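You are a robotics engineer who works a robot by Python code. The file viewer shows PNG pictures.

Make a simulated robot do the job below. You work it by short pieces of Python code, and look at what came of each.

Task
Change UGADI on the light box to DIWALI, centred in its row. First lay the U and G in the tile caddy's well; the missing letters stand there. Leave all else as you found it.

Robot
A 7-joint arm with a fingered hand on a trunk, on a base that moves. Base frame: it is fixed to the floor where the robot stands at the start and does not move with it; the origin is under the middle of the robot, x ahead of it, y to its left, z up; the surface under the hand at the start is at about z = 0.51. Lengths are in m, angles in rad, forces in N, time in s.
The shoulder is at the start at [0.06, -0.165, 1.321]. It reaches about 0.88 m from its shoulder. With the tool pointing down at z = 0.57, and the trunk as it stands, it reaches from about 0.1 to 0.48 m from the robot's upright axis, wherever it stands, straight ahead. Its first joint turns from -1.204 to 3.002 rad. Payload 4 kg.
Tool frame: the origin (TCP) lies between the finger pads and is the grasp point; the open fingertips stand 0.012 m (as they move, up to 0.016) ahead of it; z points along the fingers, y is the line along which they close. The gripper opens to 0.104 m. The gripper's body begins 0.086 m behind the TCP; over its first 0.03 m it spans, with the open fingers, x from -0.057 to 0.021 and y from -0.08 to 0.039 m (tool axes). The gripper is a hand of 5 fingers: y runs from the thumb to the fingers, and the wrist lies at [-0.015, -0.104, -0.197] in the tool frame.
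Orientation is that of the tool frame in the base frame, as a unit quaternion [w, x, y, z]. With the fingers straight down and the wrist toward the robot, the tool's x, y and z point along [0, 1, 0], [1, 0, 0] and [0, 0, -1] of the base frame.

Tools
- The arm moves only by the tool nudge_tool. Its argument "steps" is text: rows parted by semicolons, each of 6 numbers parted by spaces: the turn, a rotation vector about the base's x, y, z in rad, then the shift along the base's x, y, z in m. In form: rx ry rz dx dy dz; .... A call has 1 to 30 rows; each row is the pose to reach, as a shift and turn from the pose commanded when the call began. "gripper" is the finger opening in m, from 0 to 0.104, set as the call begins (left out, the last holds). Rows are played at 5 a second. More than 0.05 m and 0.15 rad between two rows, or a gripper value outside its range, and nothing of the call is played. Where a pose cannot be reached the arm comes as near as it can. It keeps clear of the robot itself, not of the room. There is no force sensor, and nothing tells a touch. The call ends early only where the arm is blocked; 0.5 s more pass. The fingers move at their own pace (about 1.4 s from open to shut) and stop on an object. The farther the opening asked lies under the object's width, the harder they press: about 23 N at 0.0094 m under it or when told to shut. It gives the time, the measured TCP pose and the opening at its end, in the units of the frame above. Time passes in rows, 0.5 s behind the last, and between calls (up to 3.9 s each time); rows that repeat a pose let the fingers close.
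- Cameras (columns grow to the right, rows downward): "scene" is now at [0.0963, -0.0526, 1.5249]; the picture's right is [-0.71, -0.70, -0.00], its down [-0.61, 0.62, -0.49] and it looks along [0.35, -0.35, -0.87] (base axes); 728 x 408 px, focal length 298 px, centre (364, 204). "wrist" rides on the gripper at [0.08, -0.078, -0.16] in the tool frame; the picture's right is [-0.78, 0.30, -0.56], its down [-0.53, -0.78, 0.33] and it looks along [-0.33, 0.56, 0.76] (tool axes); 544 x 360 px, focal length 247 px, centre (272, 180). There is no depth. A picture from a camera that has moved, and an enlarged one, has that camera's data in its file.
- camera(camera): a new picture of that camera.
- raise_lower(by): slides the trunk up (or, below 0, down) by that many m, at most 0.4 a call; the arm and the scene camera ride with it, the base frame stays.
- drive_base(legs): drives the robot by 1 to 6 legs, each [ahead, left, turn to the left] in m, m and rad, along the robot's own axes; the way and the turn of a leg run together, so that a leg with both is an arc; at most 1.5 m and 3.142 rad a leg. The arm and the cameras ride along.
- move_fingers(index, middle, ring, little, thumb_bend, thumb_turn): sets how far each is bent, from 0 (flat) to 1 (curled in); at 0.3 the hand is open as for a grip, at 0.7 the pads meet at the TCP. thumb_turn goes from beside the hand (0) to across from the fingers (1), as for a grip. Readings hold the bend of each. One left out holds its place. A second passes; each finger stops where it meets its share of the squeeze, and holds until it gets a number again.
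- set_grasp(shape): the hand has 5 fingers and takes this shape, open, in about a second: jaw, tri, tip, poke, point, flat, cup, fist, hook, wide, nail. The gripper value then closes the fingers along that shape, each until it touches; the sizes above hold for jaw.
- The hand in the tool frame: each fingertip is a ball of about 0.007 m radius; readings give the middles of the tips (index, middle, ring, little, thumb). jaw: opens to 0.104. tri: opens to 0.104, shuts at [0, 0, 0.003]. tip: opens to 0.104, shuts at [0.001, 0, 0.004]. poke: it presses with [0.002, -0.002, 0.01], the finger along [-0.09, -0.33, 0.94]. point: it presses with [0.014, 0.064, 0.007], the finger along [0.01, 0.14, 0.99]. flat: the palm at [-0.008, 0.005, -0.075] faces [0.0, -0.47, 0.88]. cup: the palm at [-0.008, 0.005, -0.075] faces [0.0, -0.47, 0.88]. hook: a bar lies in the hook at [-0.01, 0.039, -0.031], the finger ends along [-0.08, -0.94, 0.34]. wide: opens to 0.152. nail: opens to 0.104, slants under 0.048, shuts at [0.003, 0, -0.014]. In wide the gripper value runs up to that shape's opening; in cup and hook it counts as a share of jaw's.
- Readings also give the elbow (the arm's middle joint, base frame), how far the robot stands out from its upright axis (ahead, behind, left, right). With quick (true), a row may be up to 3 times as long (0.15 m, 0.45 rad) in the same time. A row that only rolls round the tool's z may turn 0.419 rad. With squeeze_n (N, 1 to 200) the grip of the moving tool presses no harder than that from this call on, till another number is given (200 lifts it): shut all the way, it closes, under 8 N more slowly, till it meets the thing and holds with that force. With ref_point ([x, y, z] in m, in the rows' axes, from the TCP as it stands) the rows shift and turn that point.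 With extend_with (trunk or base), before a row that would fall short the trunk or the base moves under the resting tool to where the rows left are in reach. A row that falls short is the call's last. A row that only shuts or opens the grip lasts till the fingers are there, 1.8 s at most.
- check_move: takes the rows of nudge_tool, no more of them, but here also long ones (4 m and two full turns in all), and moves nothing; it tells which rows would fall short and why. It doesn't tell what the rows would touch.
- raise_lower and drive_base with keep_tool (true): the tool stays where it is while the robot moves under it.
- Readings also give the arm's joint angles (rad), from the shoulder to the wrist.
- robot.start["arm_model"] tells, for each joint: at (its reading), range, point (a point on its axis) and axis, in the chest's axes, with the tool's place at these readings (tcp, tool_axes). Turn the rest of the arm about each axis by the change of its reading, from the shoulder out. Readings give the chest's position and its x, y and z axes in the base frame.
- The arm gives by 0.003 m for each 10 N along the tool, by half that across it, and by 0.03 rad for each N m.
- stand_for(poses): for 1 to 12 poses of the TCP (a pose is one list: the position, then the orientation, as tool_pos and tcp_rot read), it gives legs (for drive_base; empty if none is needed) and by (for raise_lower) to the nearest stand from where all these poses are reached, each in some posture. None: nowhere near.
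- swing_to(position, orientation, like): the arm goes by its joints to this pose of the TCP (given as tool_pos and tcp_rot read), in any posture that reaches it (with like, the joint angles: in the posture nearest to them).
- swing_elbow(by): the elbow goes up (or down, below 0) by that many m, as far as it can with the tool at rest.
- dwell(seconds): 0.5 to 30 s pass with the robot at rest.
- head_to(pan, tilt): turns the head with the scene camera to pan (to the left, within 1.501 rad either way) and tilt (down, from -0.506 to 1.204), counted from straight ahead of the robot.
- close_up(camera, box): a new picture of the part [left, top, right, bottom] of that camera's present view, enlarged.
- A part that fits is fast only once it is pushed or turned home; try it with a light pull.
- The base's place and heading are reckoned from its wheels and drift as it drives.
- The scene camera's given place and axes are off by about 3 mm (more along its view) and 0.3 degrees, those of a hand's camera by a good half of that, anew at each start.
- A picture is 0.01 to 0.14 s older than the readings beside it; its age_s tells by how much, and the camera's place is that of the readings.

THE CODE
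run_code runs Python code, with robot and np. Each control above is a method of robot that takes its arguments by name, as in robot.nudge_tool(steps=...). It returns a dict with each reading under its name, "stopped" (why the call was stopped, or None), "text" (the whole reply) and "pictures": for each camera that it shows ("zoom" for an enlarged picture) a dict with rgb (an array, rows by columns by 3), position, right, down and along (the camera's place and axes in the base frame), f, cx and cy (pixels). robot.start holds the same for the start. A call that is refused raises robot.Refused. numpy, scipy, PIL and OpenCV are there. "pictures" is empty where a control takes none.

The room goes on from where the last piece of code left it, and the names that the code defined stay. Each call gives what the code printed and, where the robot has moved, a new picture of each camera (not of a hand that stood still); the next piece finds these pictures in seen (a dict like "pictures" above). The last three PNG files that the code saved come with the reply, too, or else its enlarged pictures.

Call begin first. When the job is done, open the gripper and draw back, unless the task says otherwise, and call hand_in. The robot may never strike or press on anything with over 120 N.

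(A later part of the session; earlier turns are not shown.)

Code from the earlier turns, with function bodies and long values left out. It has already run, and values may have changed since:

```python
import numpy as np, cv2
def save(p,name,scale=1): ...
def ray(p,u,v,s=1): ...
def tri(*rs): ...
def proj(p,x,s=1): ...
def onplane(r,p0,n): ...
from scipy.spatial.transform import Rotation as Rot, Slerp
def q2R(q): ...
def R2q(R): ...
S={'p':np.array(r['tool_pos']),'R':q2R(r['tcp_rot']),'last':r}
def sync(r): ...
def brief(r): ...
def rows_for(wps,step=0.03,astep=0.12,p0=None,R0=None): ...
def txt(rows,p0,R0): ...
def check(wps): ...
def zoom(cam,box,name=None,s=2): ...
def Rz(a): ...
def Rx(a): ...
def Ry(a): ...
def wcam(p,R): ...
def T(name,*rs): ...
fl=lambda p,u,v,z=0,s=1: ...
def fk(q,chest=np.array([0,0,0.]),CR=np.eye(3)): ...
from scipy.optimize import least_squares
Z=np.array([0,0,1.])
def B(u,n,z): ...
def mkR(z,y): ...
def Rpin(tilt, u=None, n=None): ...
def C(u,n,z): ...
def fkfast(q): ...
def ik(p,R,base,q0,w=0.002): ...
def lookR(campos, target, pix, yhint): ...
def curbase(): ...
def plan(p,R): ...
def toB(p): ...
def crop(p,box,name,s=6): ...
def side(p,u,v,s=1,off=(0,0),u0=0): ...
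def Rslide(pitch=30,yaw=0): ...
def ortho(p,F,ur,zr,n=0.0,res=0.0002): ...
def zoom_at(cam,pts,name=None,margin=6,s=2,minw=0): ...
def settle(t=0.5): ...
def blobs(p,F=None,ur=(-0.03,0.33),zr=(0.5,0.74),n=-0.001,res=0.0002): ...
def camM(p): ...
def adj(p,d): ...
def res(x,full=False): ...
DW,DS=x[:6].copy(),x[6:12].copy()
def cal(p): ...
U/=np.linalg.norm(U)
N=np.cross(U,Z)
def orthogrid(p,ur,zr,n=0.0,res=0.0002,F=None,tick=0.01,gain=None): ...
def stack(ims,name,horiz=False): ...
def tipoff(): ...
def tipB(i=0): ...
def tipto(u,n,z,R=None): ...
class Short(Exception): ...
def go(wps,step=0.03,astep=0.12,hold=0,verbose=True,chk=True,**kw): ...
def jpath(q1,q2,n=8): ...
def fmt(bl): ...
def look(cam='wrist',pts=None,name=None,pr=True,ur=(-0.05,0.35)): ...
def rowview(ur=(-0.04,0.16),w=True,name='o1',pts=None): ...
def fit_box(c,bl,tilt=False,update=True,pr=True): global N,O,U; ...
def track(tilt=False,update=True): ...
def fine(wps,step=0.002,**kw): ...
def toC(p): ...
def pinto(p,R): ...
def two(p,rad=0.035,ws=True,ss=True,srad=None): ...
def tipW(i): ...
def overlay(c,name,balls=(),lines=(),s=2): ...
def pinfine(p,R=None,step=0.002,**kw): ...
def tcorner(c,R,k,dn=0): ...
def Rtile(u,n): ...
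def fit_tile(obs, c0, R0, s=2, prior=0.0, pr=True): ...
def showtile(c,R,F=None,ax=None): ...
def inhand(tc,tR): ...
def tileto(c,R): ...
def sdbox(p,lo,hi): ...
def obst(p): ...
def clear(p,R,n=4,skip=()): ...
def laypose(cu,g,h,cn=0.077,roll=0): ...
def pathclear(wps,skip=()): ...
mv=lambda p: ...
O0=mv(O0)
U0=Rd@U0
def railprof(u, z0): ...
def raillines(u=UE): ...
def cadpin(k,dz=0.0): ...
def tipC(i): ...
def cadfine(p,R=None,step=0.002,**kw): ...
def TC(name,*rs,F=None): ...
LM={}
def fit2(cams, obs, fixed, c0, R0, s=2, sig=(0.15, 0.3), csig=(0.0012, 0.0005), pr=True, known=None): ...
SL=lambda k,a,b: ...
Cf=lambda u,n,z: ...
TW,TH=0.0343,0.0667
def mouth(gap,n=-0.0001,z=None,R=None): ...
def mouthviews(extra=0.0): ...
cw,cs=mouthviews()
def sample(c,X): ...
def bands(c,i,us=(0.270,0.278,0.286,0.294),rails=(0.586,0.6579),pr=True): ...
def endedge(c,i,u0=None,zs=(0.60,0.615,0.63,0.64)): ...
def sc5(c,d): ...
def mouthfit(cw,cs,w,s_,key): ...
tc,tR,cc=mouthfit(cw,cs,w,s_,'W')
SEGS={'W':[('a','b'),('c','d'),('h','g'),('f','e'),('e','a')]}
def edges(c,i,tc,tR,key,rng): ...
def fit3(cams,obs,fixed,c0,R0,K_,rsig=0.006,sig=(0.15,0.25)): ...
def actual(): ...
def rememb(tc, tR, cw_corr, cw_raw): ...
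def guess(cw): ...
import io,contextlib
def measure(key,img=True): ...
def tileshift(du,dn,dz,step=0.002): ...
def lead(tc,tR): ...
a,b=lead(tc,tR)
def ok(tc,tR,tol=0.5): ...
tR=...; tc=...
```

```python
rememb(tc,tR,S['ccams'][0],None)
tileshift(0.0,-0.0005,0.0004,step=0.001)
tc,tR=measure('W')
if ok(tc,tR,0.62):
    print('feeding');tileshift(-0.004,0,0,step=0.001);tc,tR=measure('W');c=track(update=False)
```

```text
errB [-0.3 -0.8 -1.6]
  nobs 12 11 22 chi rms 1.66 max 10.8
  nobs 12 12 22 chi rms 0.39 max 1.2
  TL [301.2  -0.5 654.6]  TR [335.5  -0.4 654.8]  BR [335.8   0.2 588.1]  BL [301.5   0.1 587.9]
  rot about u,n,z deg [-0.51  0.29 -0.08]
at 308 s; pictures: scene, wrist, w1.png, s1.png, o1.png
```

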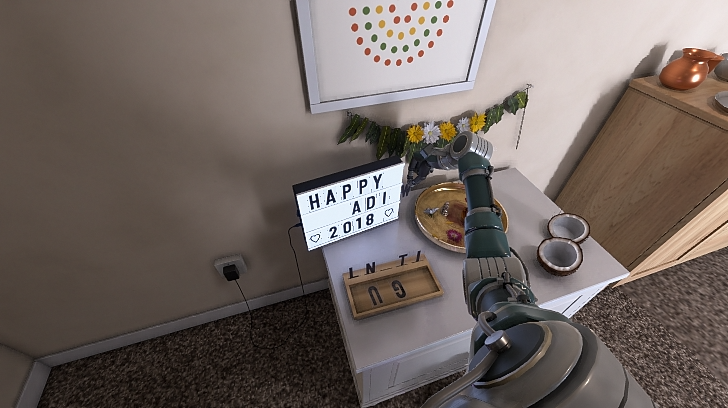

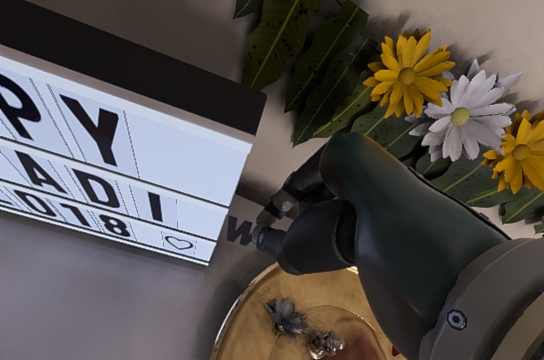

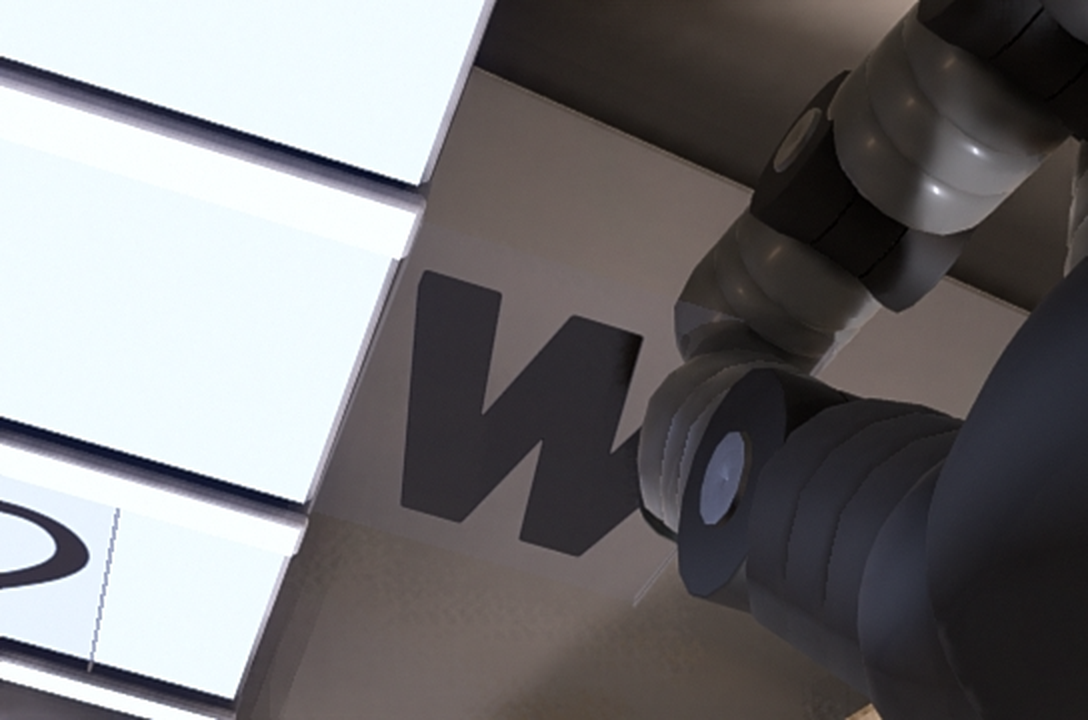

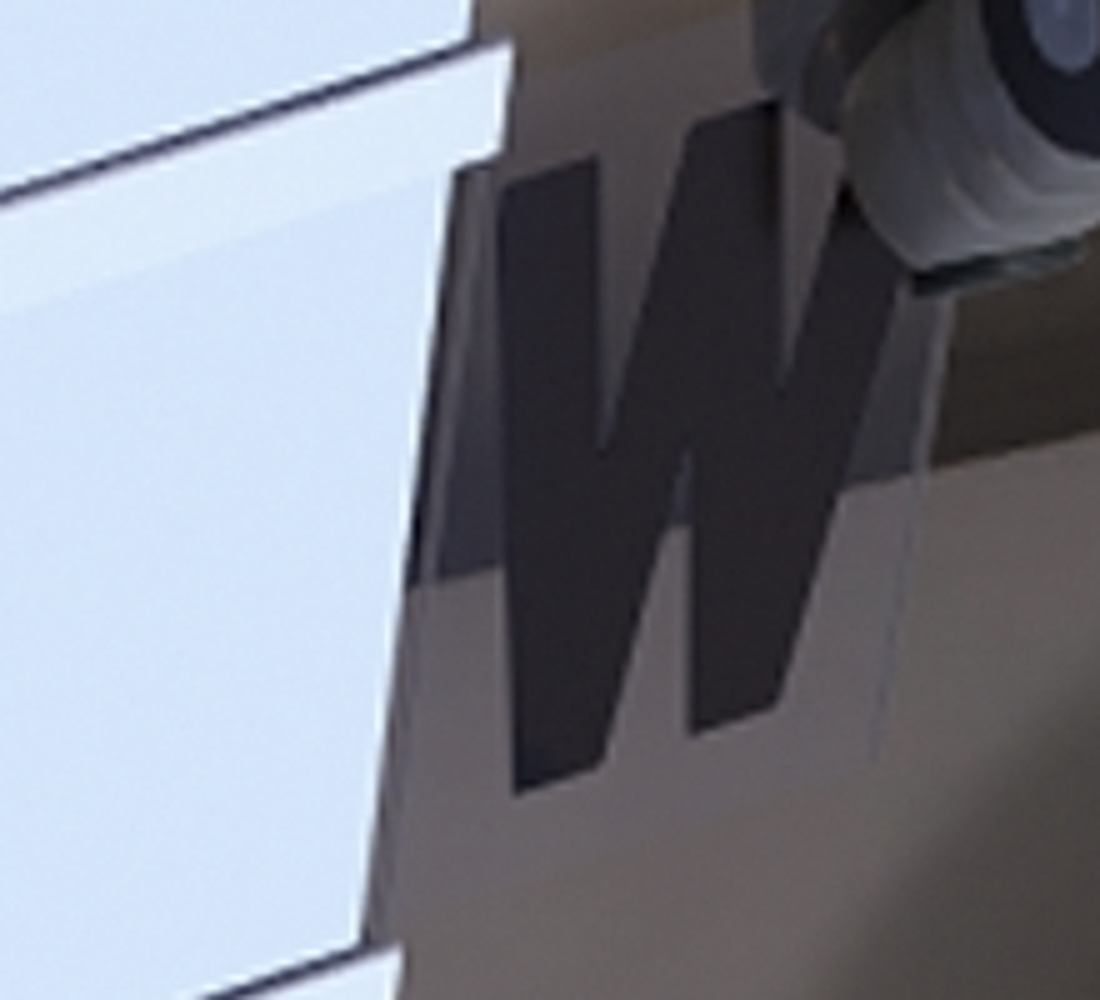

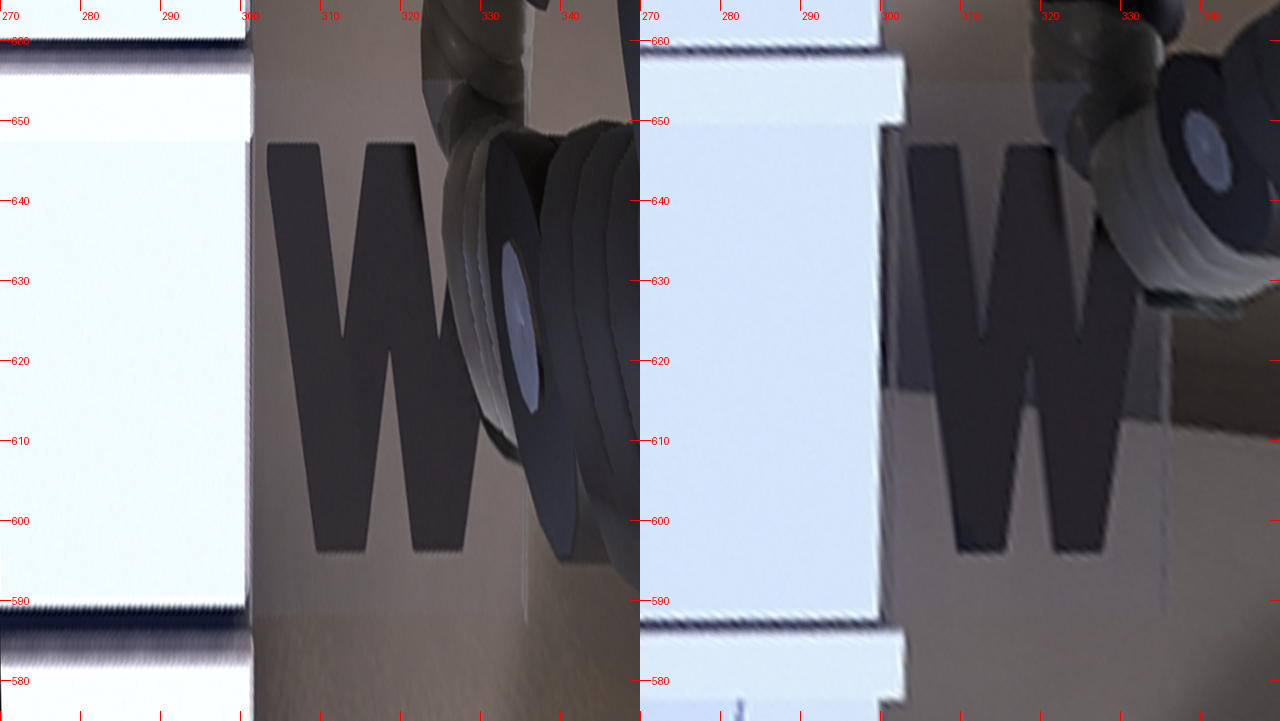

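```python
rememb(tc,tR,S['ccams'][0],None)
p0=S['p'].copy()
go([(p0-0.0006*Z,None),(p0-0.0006*Z,None),(p0-0.0006*Z-0.004*U,None)],step=0.001,verbose=False);settle(0.7)
tc,tR=measure('W');c=track(update=False)
```

```text
nobs 12 11 22 chi rms 3.65 max 15.0
  nobs 12 11 22 chi rms 1.90 max 7.6
  TL [297.5  -0.2 654.1]  TR [331.8   0.1 654.3]  BR [332.2   0.9 587.6]  BL [297.9   0.5 587.4]
  rot about u,n,z deg [-0.61  0.36 -0.57]
box: n=9 du 0.0 dnL 0.1 dnR -0.1 tilt(mm at row) 0.0 rms 0.19 | total L [ 6.2 -2.4] R [-0.2 -0.9]
mid (156.9,620.6,808) (202.7,620.0,980) (246.4,620.1,438)
at 310 s; pictures: scene, wrist, w1.png, s1.png, o1.png
```

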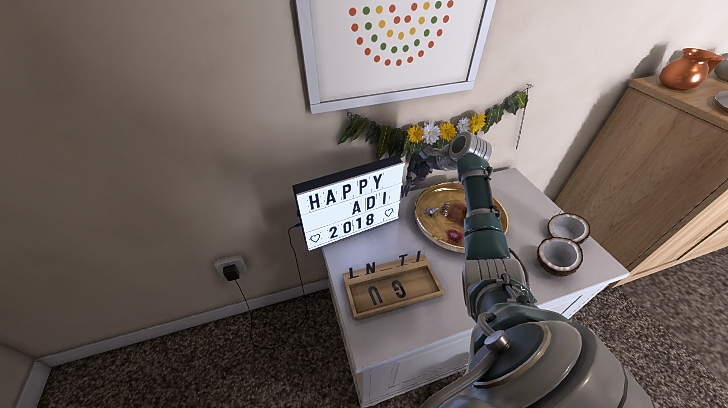

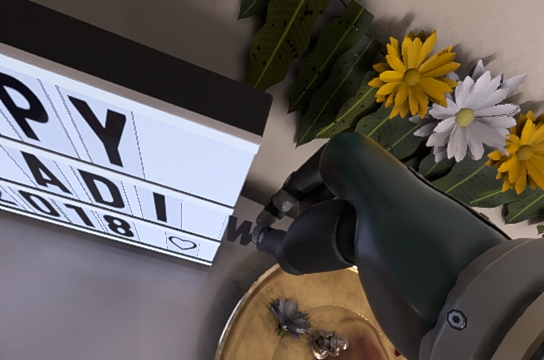

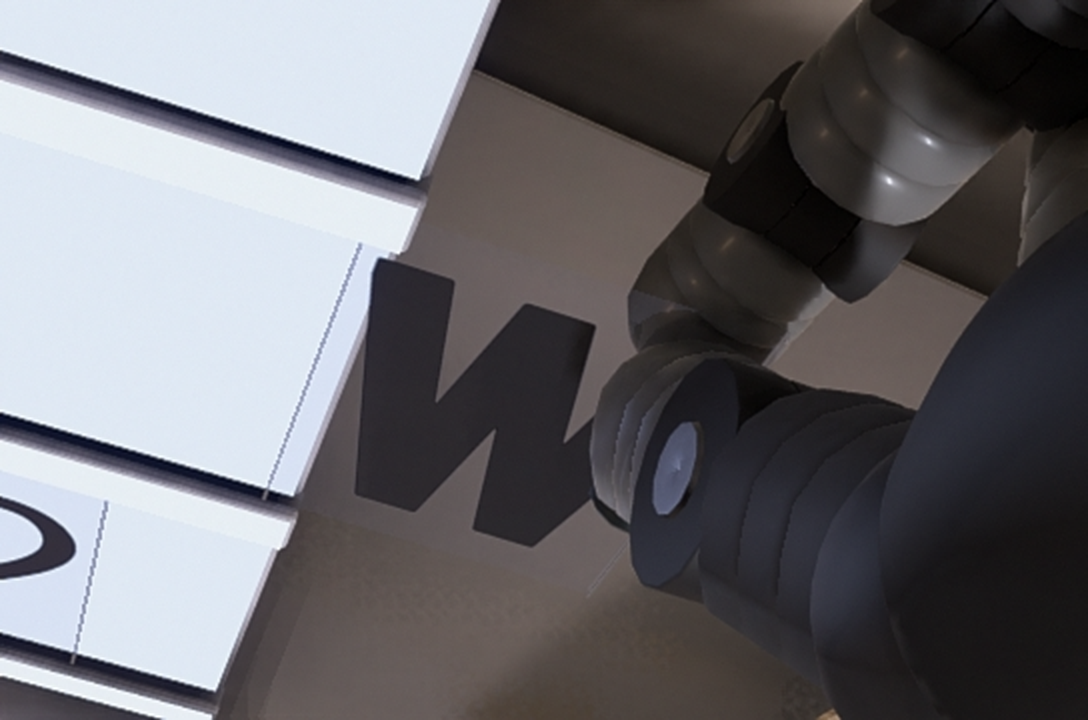

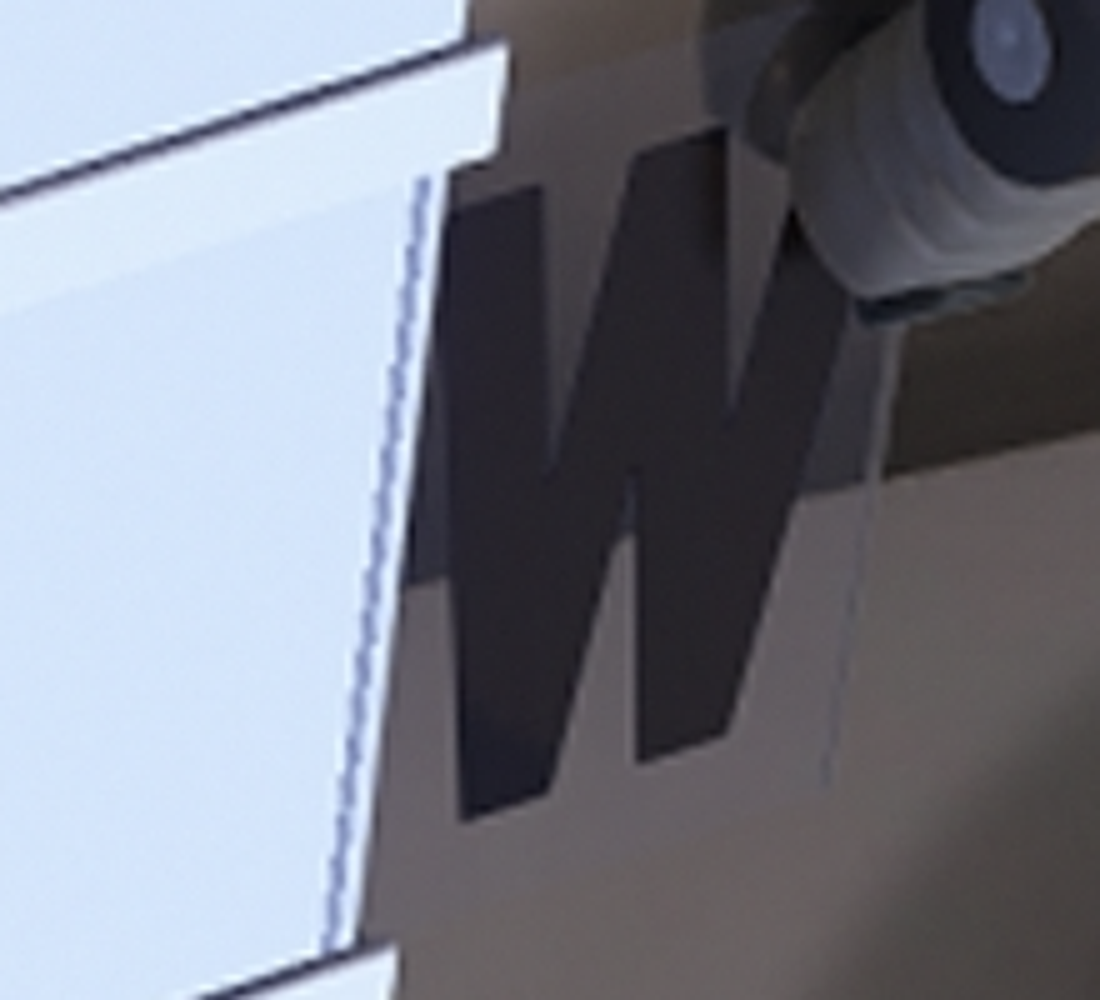

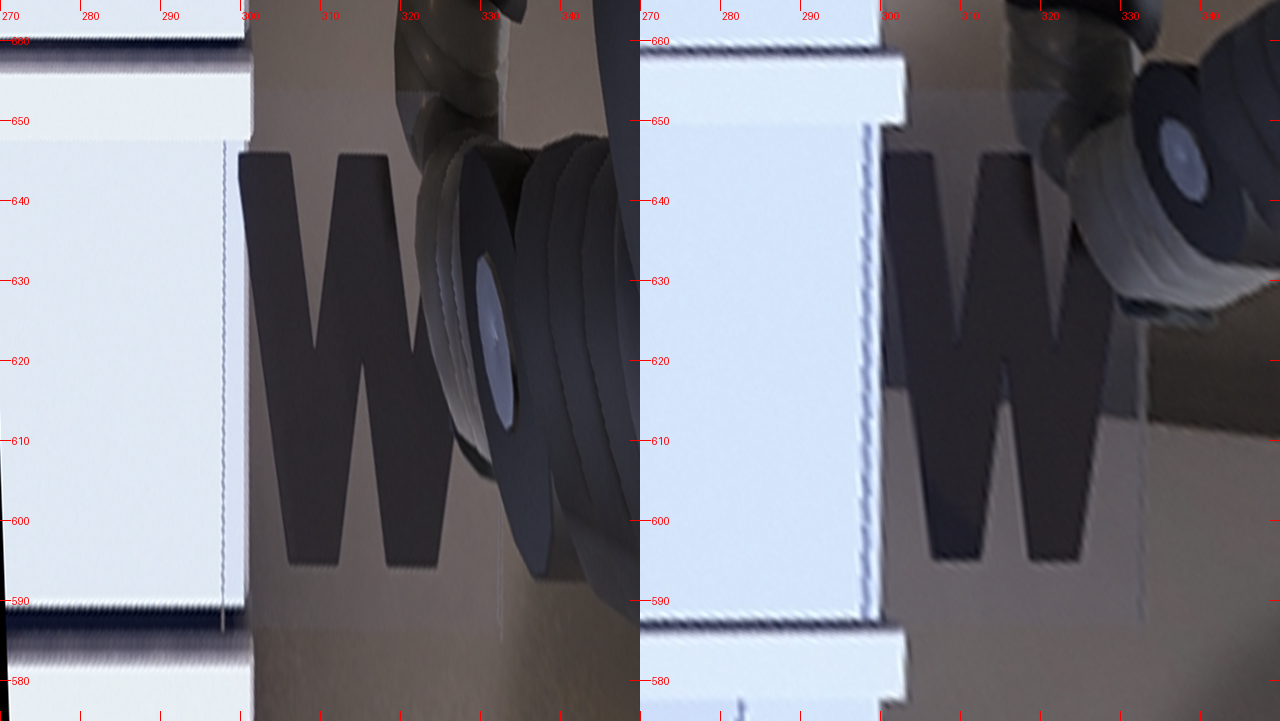

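```python
def both(ur=(0.25,0.35),name='o1'):
    pts=[B(u,0,z) for u in ur for z in (0.58,0.662)]
    cw=adj(zoom_at('wrist',pts,margin=3),DW);cs=adj(zoom_at('scene',pts),DS)
    stack([orthogrid(c_,ur,(0.575,0.665),0,0.000125*max(1,(ur[1]-ur[0])/0.1)) for c_ in (cw,cs)],name,True);return cw,cs
tileshift(-0.0165,-0.0003,-0.0002,step=0.001)
c=track(update=False);cw,cs=both()
```

```text
errB [-0.5  0.1  0.1]
box: n=9 du 0.1 dnL 0.1 dnR -0.1 tilt(mm at row) 0.0 rms 0.19 | total L [ 6.2 -2.4] R [-0.2 -1. ]
mid (156.9,620.6,809) (202.7,620.0,980) (246.4,620.1,440)
at 314 s; pictures: scene, wrist, o1.png
```

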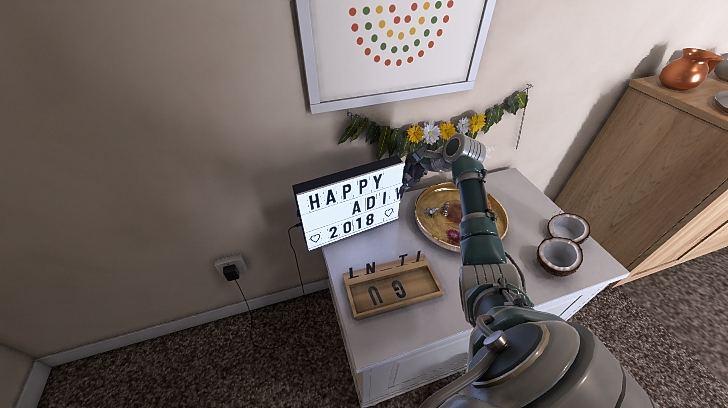

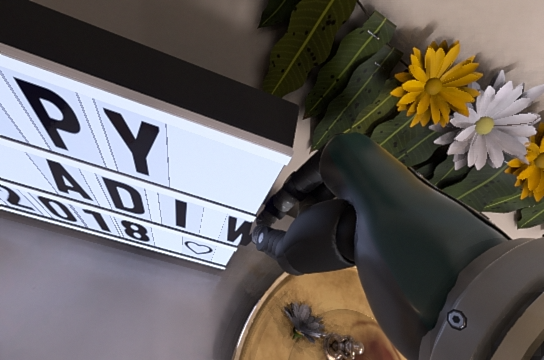

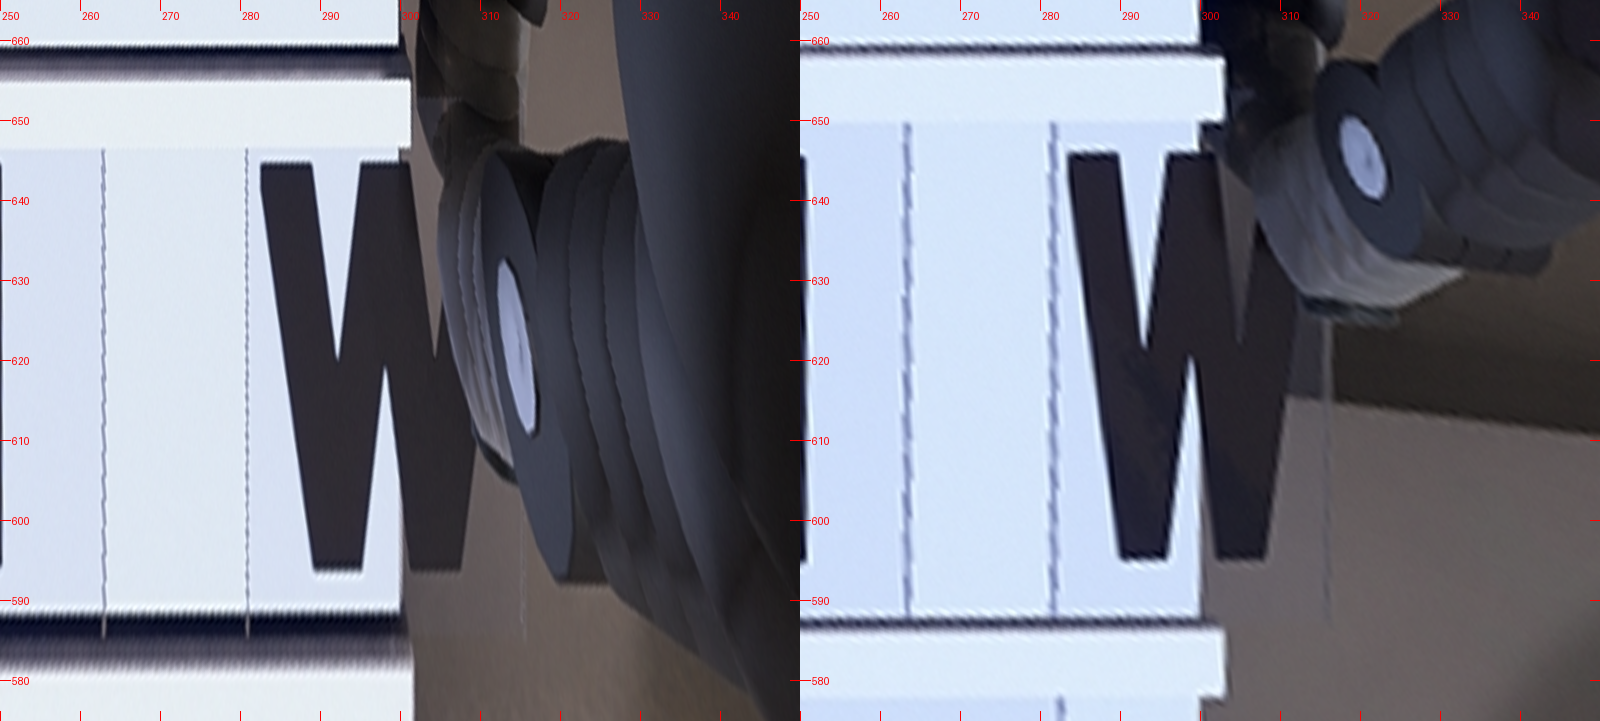

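```python
tileshift(-0.001,0,-0.0004,step=0.001)
go([(S['p'],None)],gripper=0.010,hold=4,verbose=False);r=settle();print(r['finger_gap'])
cw,cs=both(name='o0')
go([(S['p']+0.025*U,None)],step=0.003,verbose=False);go([(S['p']+0.02*U+0.05*N+0.03*Z,None)],step=0.01,verbose=False);settle()
c=track();cw,cs=both()
```

```text
errB [-0.6  0.6 -1.1]
0.0123
box: n=9 du 0.1 dnL 0.1 dnR 0.0 tilt(mm at row) 0.0 rms 0.20 | total L [ 6.2 -2.5] R [-0.3 -1. ]
mid (156.8,620.6,808) (202.7,620.1,987) (246.3,620.2,437)
at 323 s; pictures: scene, wrist, o0.png, o1.png
```

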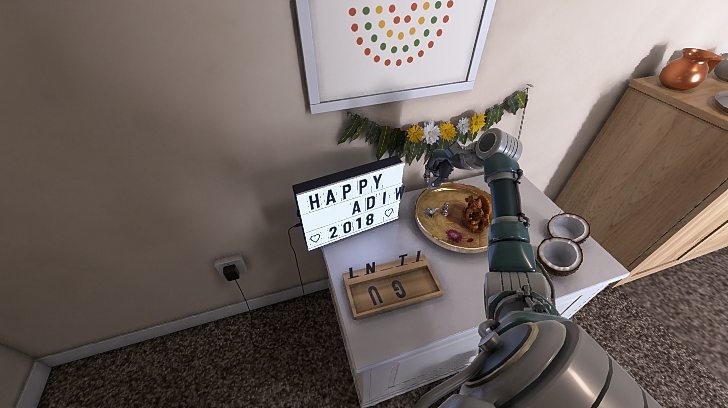

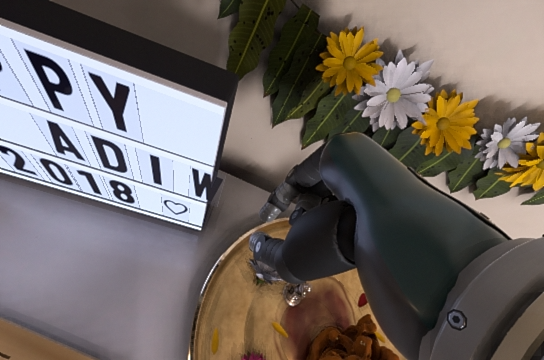

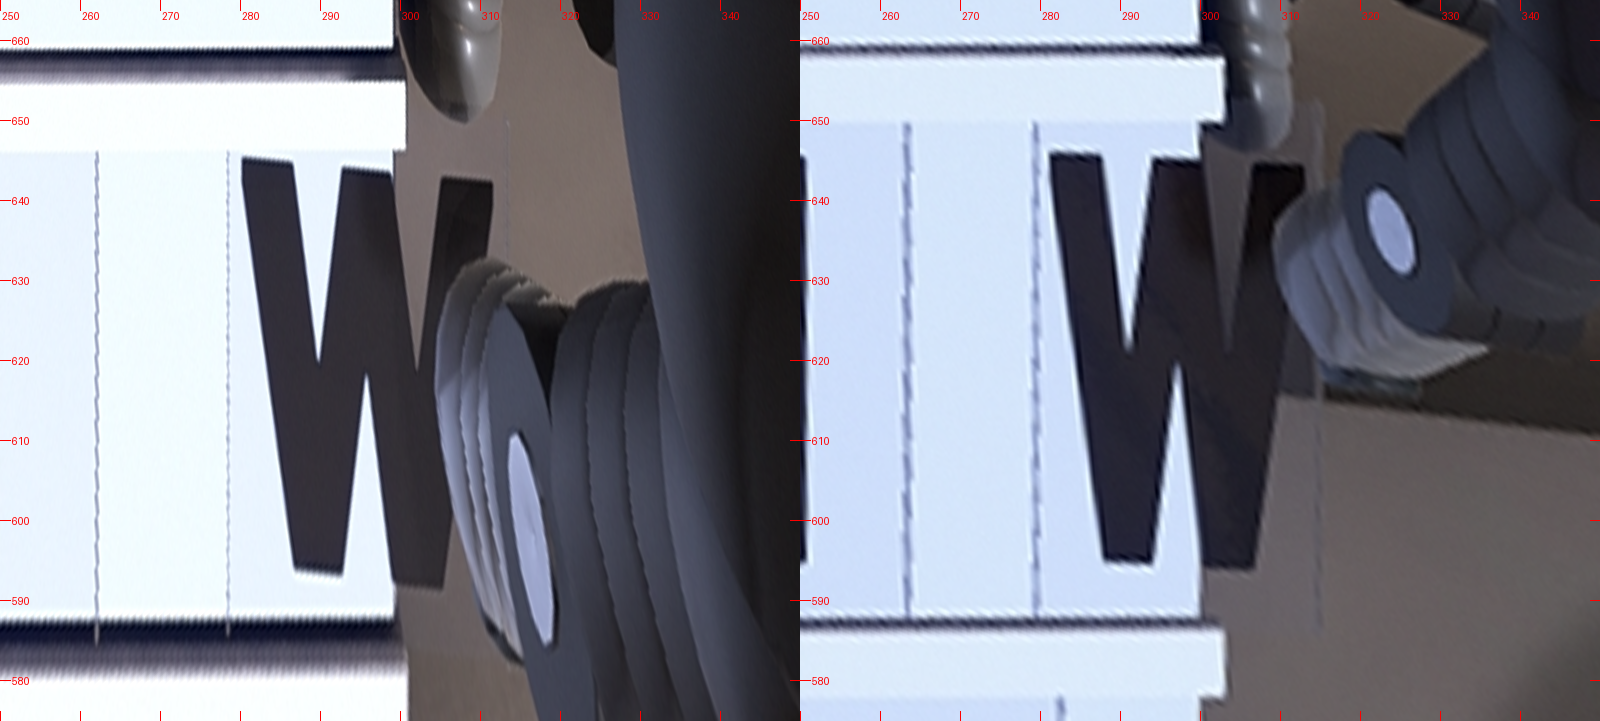

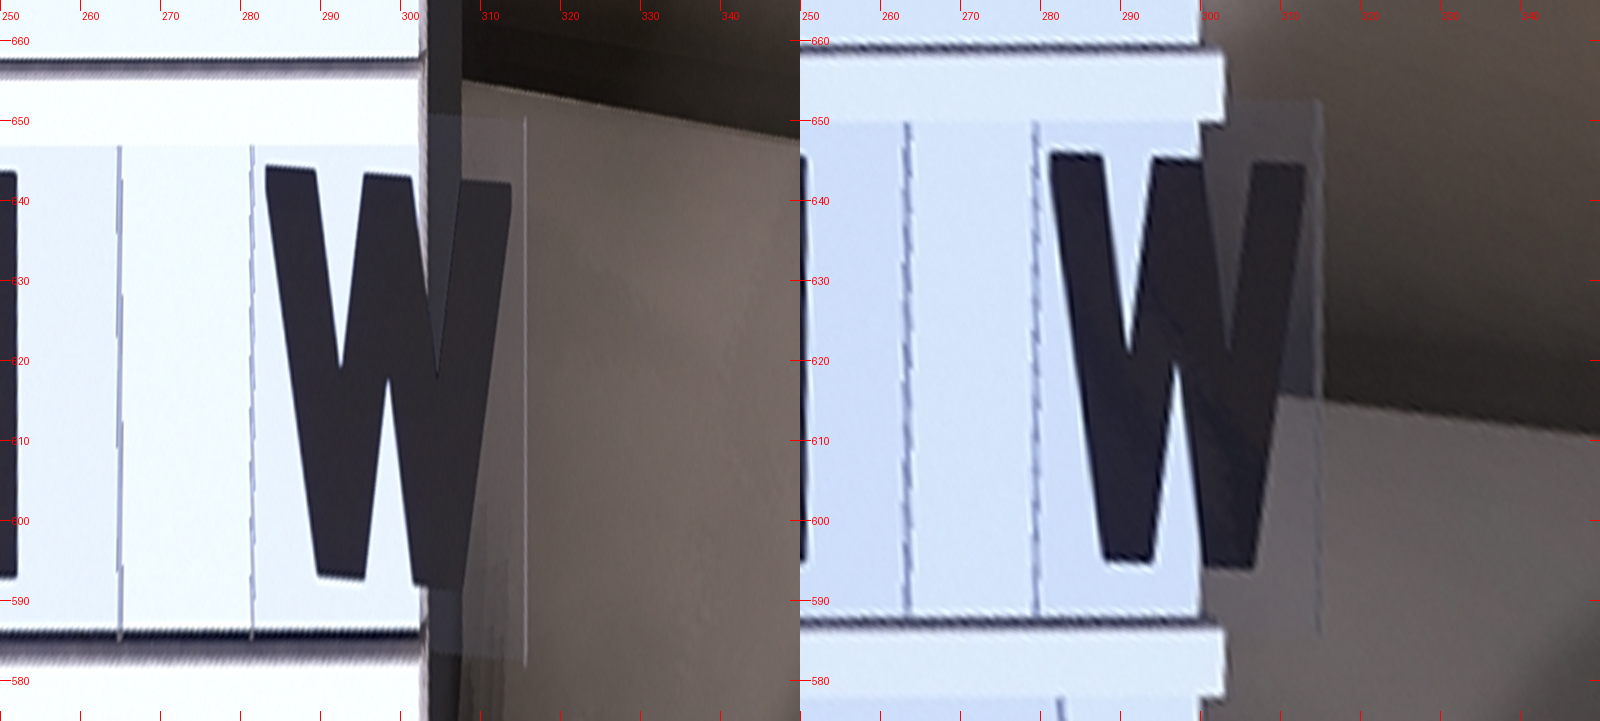

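```python
RS=Rslide(28,0)
Rmid=mkR(-Z*0.95-N*0.3,U)
wps=[(B(0.25,0.14,0.72),Rpin(0)),(B(0.14,0.12,0.70),Rz(-0.8)@Rpin(0)),(B(0.11,0.11,0.68),Rmid),tipto(0.16,0.10,0.67)]
pathclear(wps)
for wp in wps: r=go([wp],squeeze_n=20)
r=robot.set_grasp(shape='point');r=settle(1);print(r['fingertips'],r['bend'])
```

```text
path clear (47.1, 'iPIP', 'box')
t 324.3 pos [0.4146, -0.5965, 0.7198] q [0.001, 0.787, 0.617, 0.002] gap 0.0123 J [-0.009, 0.609, 0.632, 1.997, 0.672, -1.618, -0.021] elb [0.0636, -0.5058, 0.7227] stop None
  errB [-0.9638  0.6377 -0.2   ] aerr 0.0051
t 326.2 pos [0.4602, -0.4953, 0.6995] q [-0.001, 0.965, 0.263, 0.001] gap 0.0123 J [0.243, 0.356, 0.133, 2.066, -0.187, -1.929, 0.78] elb [0.1463, -0.4241, 0.6949] stop None
  errB [-0.0739  0.2469 -0.5   ] aerr 0.0028
t 328.1 pos [0.4767, -0.4678, 0.6801] q [0.018, 0.982, -0.119, 0.149] gap 0.0123 J [0.293, 0.087, 0.08, 1.953, -0.684, -1.965, 1.45] elb [0.1648, -0.3326, 0.6808] stop None
  errB [-0.6945  0.7137  0.1   ] aerr 0.0054
t 330.1 pos [0.4828, -0.4589, 0.6572] q [0.061, 0.852, -0.1, 0.51] gap 0.0123 J [-0.141, 0.22, -0.115, 2.032, -0.86, -1.311, 2.393] elb [0.0225, -0.3723, 0.6661] stop None
  errB [ 1.216   0.8169 -0.7394] aerr 0.0052
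[[0.0146, 0.0626, -0.0001], [-0.009, -0.0068, -0.0572], [-0.0243, -0.0093, -0.0617], [-0.0371, -0.0103, -0.0667], [0.0179, 0.0306, -0.027]] [0.29, 1.0, 1.0, 1.0, 0.99, 0.87]
at 333 s; pictures: scene, wrist
```

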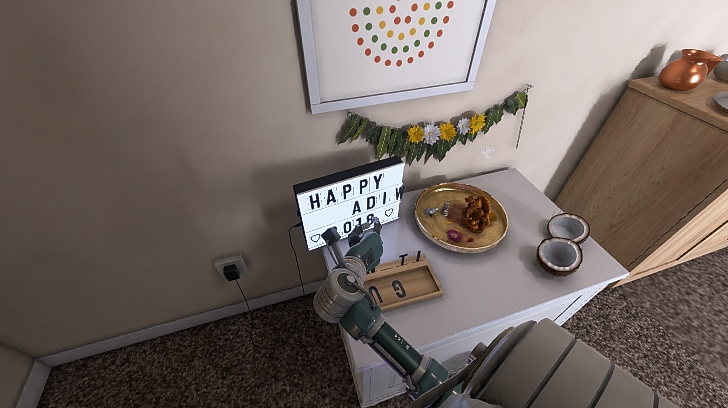

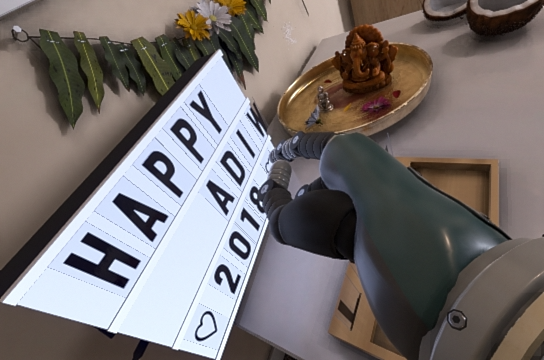

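```python
print(clear(*tipto(0.18,0.0055,0.615),skip=('box',)),clear(*tipto(0.32,0.003,0.615),skip=('box',)))
def enter(u,n=0.0056,z=0.615):
    global RS
    RS=Rslide(28,0)
    go([tipto(u,0.03,z)],verbose=False);go([tipto(u,0.012,z)],step=0.005,verbose=False);settle()
    fine([tipto(u,n,z)])
def leave(u,z=0.615):
    go([tipto(u,0.012,z)],step=0.002,verbose=False);go([tipto(u,0.035,z)],step=0.008,verbose=False);settle()
def srow(name='o1',ur=(-0.03,0.33)):
    c=track();stack([orthogrid(c,ur,(0.575,0.665),0,0.00025)],name);return c
enter(0.178)
fine([tipto(0.15,0.0056,0.615)])
c=srow('o0')
fine([tipto(0.09,0.0057,0.615)])
c=srow('o1')
```

```text
[(23.1, 'palm', 'tileL'), (25.2, 'palm', 'tileN'), (42.1, 'lMCP', 'tileN'), (50.6, 'lMCP', 'tileL')] [(36.1, 'palm', 'tileT'), (37.3, 'palm', 'tileI'), (38.7, 'wrist', 'tileN'), (45.4, 'wrist', 'tileT')]
tip [179.    4.5 614.2] [0.0146, 0.0626, -0.0001] 0.29 errB [ 0.3 -0.2 -1.5]
tip [150.1   8.4 614.9] [0.0141, 0.0631, -0.0011] 0.29 errB [-1.   2.6 -0.9]
box: n=6 du 0.2 dnL 0.3 dnR -0.2 tilt(mm at row) 0.0 rms 0.05 | total L [ 5.9 -2.6] R [-0.1 -1.2]
mid (203.2,620.5,990) (246.2,620.0,440)
tip [ 91.5   5.1 614.7] [0.0146, 0.063, 0.0002] 0.29 errB [ 0.5  0.6 -0.9]
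box: n=8 du -0.2 dnL -0.2 dnR -0.0 tilt(mm at row) 0.0 rms 0.15 | total L [ 6.1 -2.4] R [-0. -1.]
mid (137.9,620.6,811) (203.3,620.5,987) (246.4,620.0,437)
at 348 s; pictures: scene, wrist, o0.png, o1.png
```

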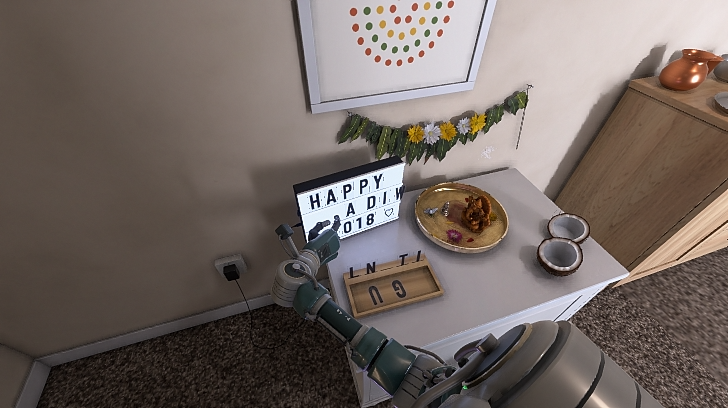

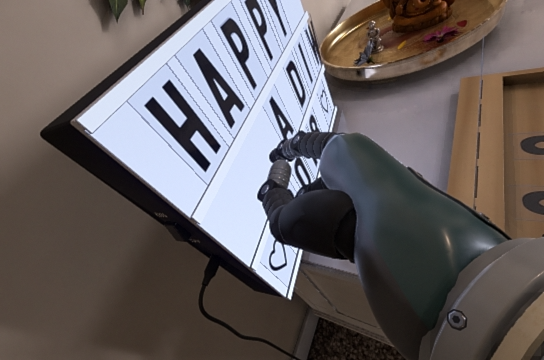

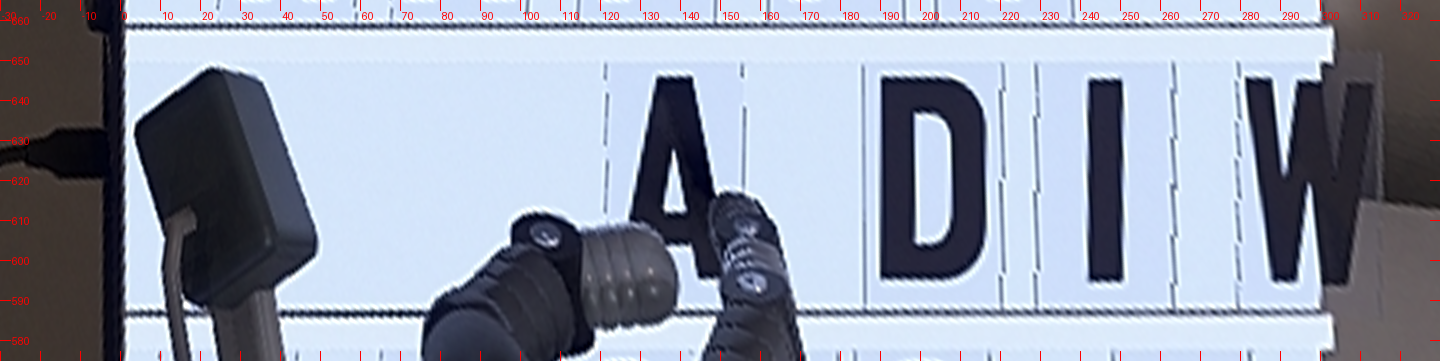

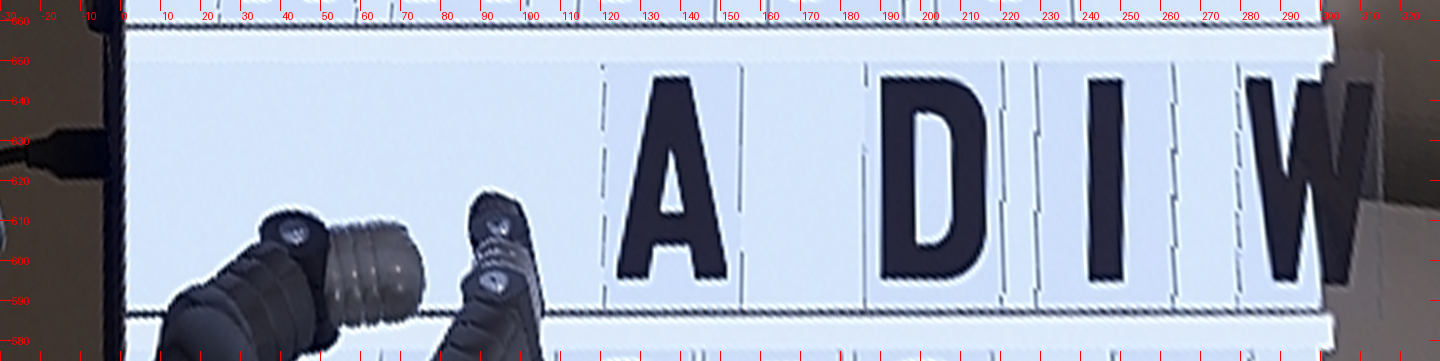

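```python
def runs(c,z=0.6425,ur=(-0.002,0.30)):
    us=np.arange(ur[0],ur[1],0.0001);g=np.mean([sample(c,[B(u,0,z+dz) for u in us]) for dz in (-0.0005,0,0.0005)],0)
    m=np.r_[False,g<120,False];d=np.diff(m.astype(int));a=np.where(d==1)[0];b=np.where(d==-1)[0]
    return [(round(float(us[i])*1000,1),round(float(us[j-1])*1000,1)) for i,j in zip(a,b) if j-i>30]
def qtrack():
    with contextlib.redirect_stdout(io.StringIO()) as f: c=track()
    S['trk']=f.getvalue().split('\n')[0];return c
def push(u0,u1,n=0.005,stage=0.025,z=0.615):
    # u0,u1: where the tile's right edge is and should be
    enter(u0+0.0045,n,z);c=qtrack();prev=runs(c);print(prev)
    u=u0
    while u>u1+1e-6:
        un=max(u1,u-stage)
        go([tipto(un+0.002,n,z)],step=0.002,verbose=False);r=settle();c=qtrack();cur=runs(c)
        print('edge->%.1f'%(un*1000),'errB',((toB(r['tool_pos'])-toB(S['p']))*1000).round(1),cur,S['trk'][S['trk'].find('total'):])
        # the letter just left of the finger must be near the expected centre
        cen=(un-TW/2)*1000
        if not any(abs((a+b)/2-cen)<14 and b<un*1000+1 for a,b in cur) or any(un*1000-3<(a+b)/2<u*1000-4 for a,b in cur): print('LOST?');break
        u=un
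    return u
leave(0.09)
u=push(0.155,0.045)
c=srow()
```

```text
tip [162.6   4.4 615.8] [0.0145, 0.0636, -0.0007] 0.29 errB [ 1.5 -0.5 -0.2]
[(-2.0, 1.1), (29.0, 49.2), (133.3, 143.0), (190.4, 212.5), (242.0, 250.4), (281.4, 288.0), (293.8, 299.9)]
edge->130.0 errB [-0.9  0.3 -0.5] [(-2.0, 6.0), (107.2, 116.5), (190.8, 212.8), (242.0, 250.4), (281.5, 287.8), (293.5, 299.9)] total L [18.2 -5.9] R [ 6.4 -3.1]
edge->105.0 errB [-0.1  0.9 -0. ] [(-2.0, 1.2)] total L [27.5 -8.4] R [22.7 -7.3]
LOST?
too few 0
mid
at 363 s; pictures: scene, wrist, o1.png
```

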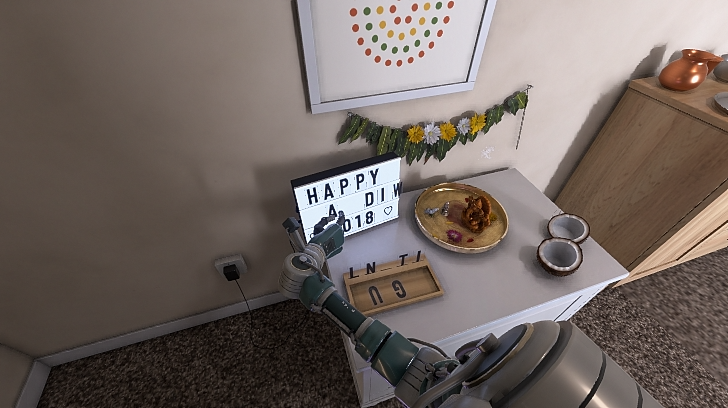

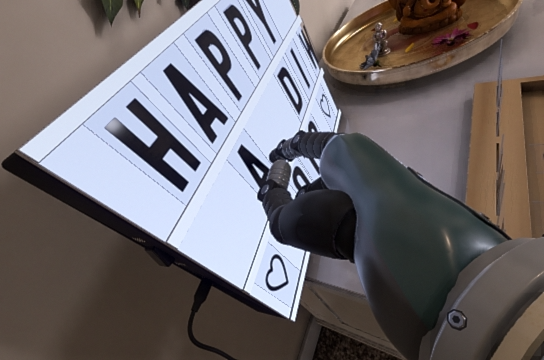

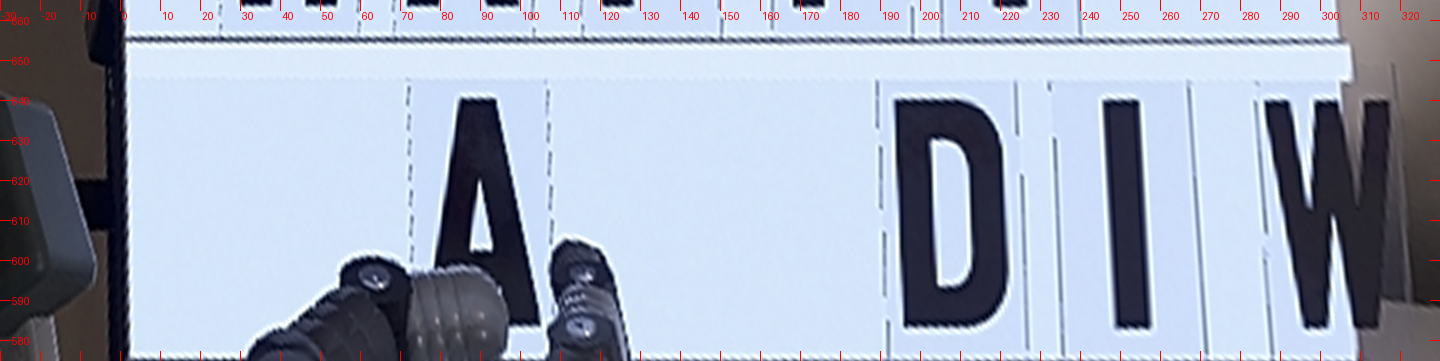

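```python
O=O0+np.array([0.0061,-0.0024,0]);e_=O0+0.3*U0+np.array([0.0,-0.001,0])-O;U=e_/np.linalg.norm(e_);N=np.cross(U,Z)
print('tip in the old frame',tipB())
p0=S['p'].copy();d=0.012-tipB()[1]/1000
go([(p0+d*N,None)],step=0.0007,verbose=False);settle(1)
print(tipB())
go([(S['p']+0.03*N,None)],step=0.005,verbose=False);settle(1)
c=track(tilt=True,update=False)
stack([orthogrid(c,(-0.03,0.33),(0.5,0.74),0,0.00025)],'o1')
```

```text
tip in the old frame [108.2012  -4.7524 615.0871]
[106.5529  11.0012 614.9766]
box: n=7 du -0.4 dnL -0.8 dnR -2.4 tilt(mm at row) 0.2 rms 0.28 | total L [ 7.  -2.3] R [ 2.4 -1.2]
mid (86.0,621.8,807) (202.4,622.3,974) (244.8,622.5,434)
at 372 s; pictures: scene, wrist, o1.png
```

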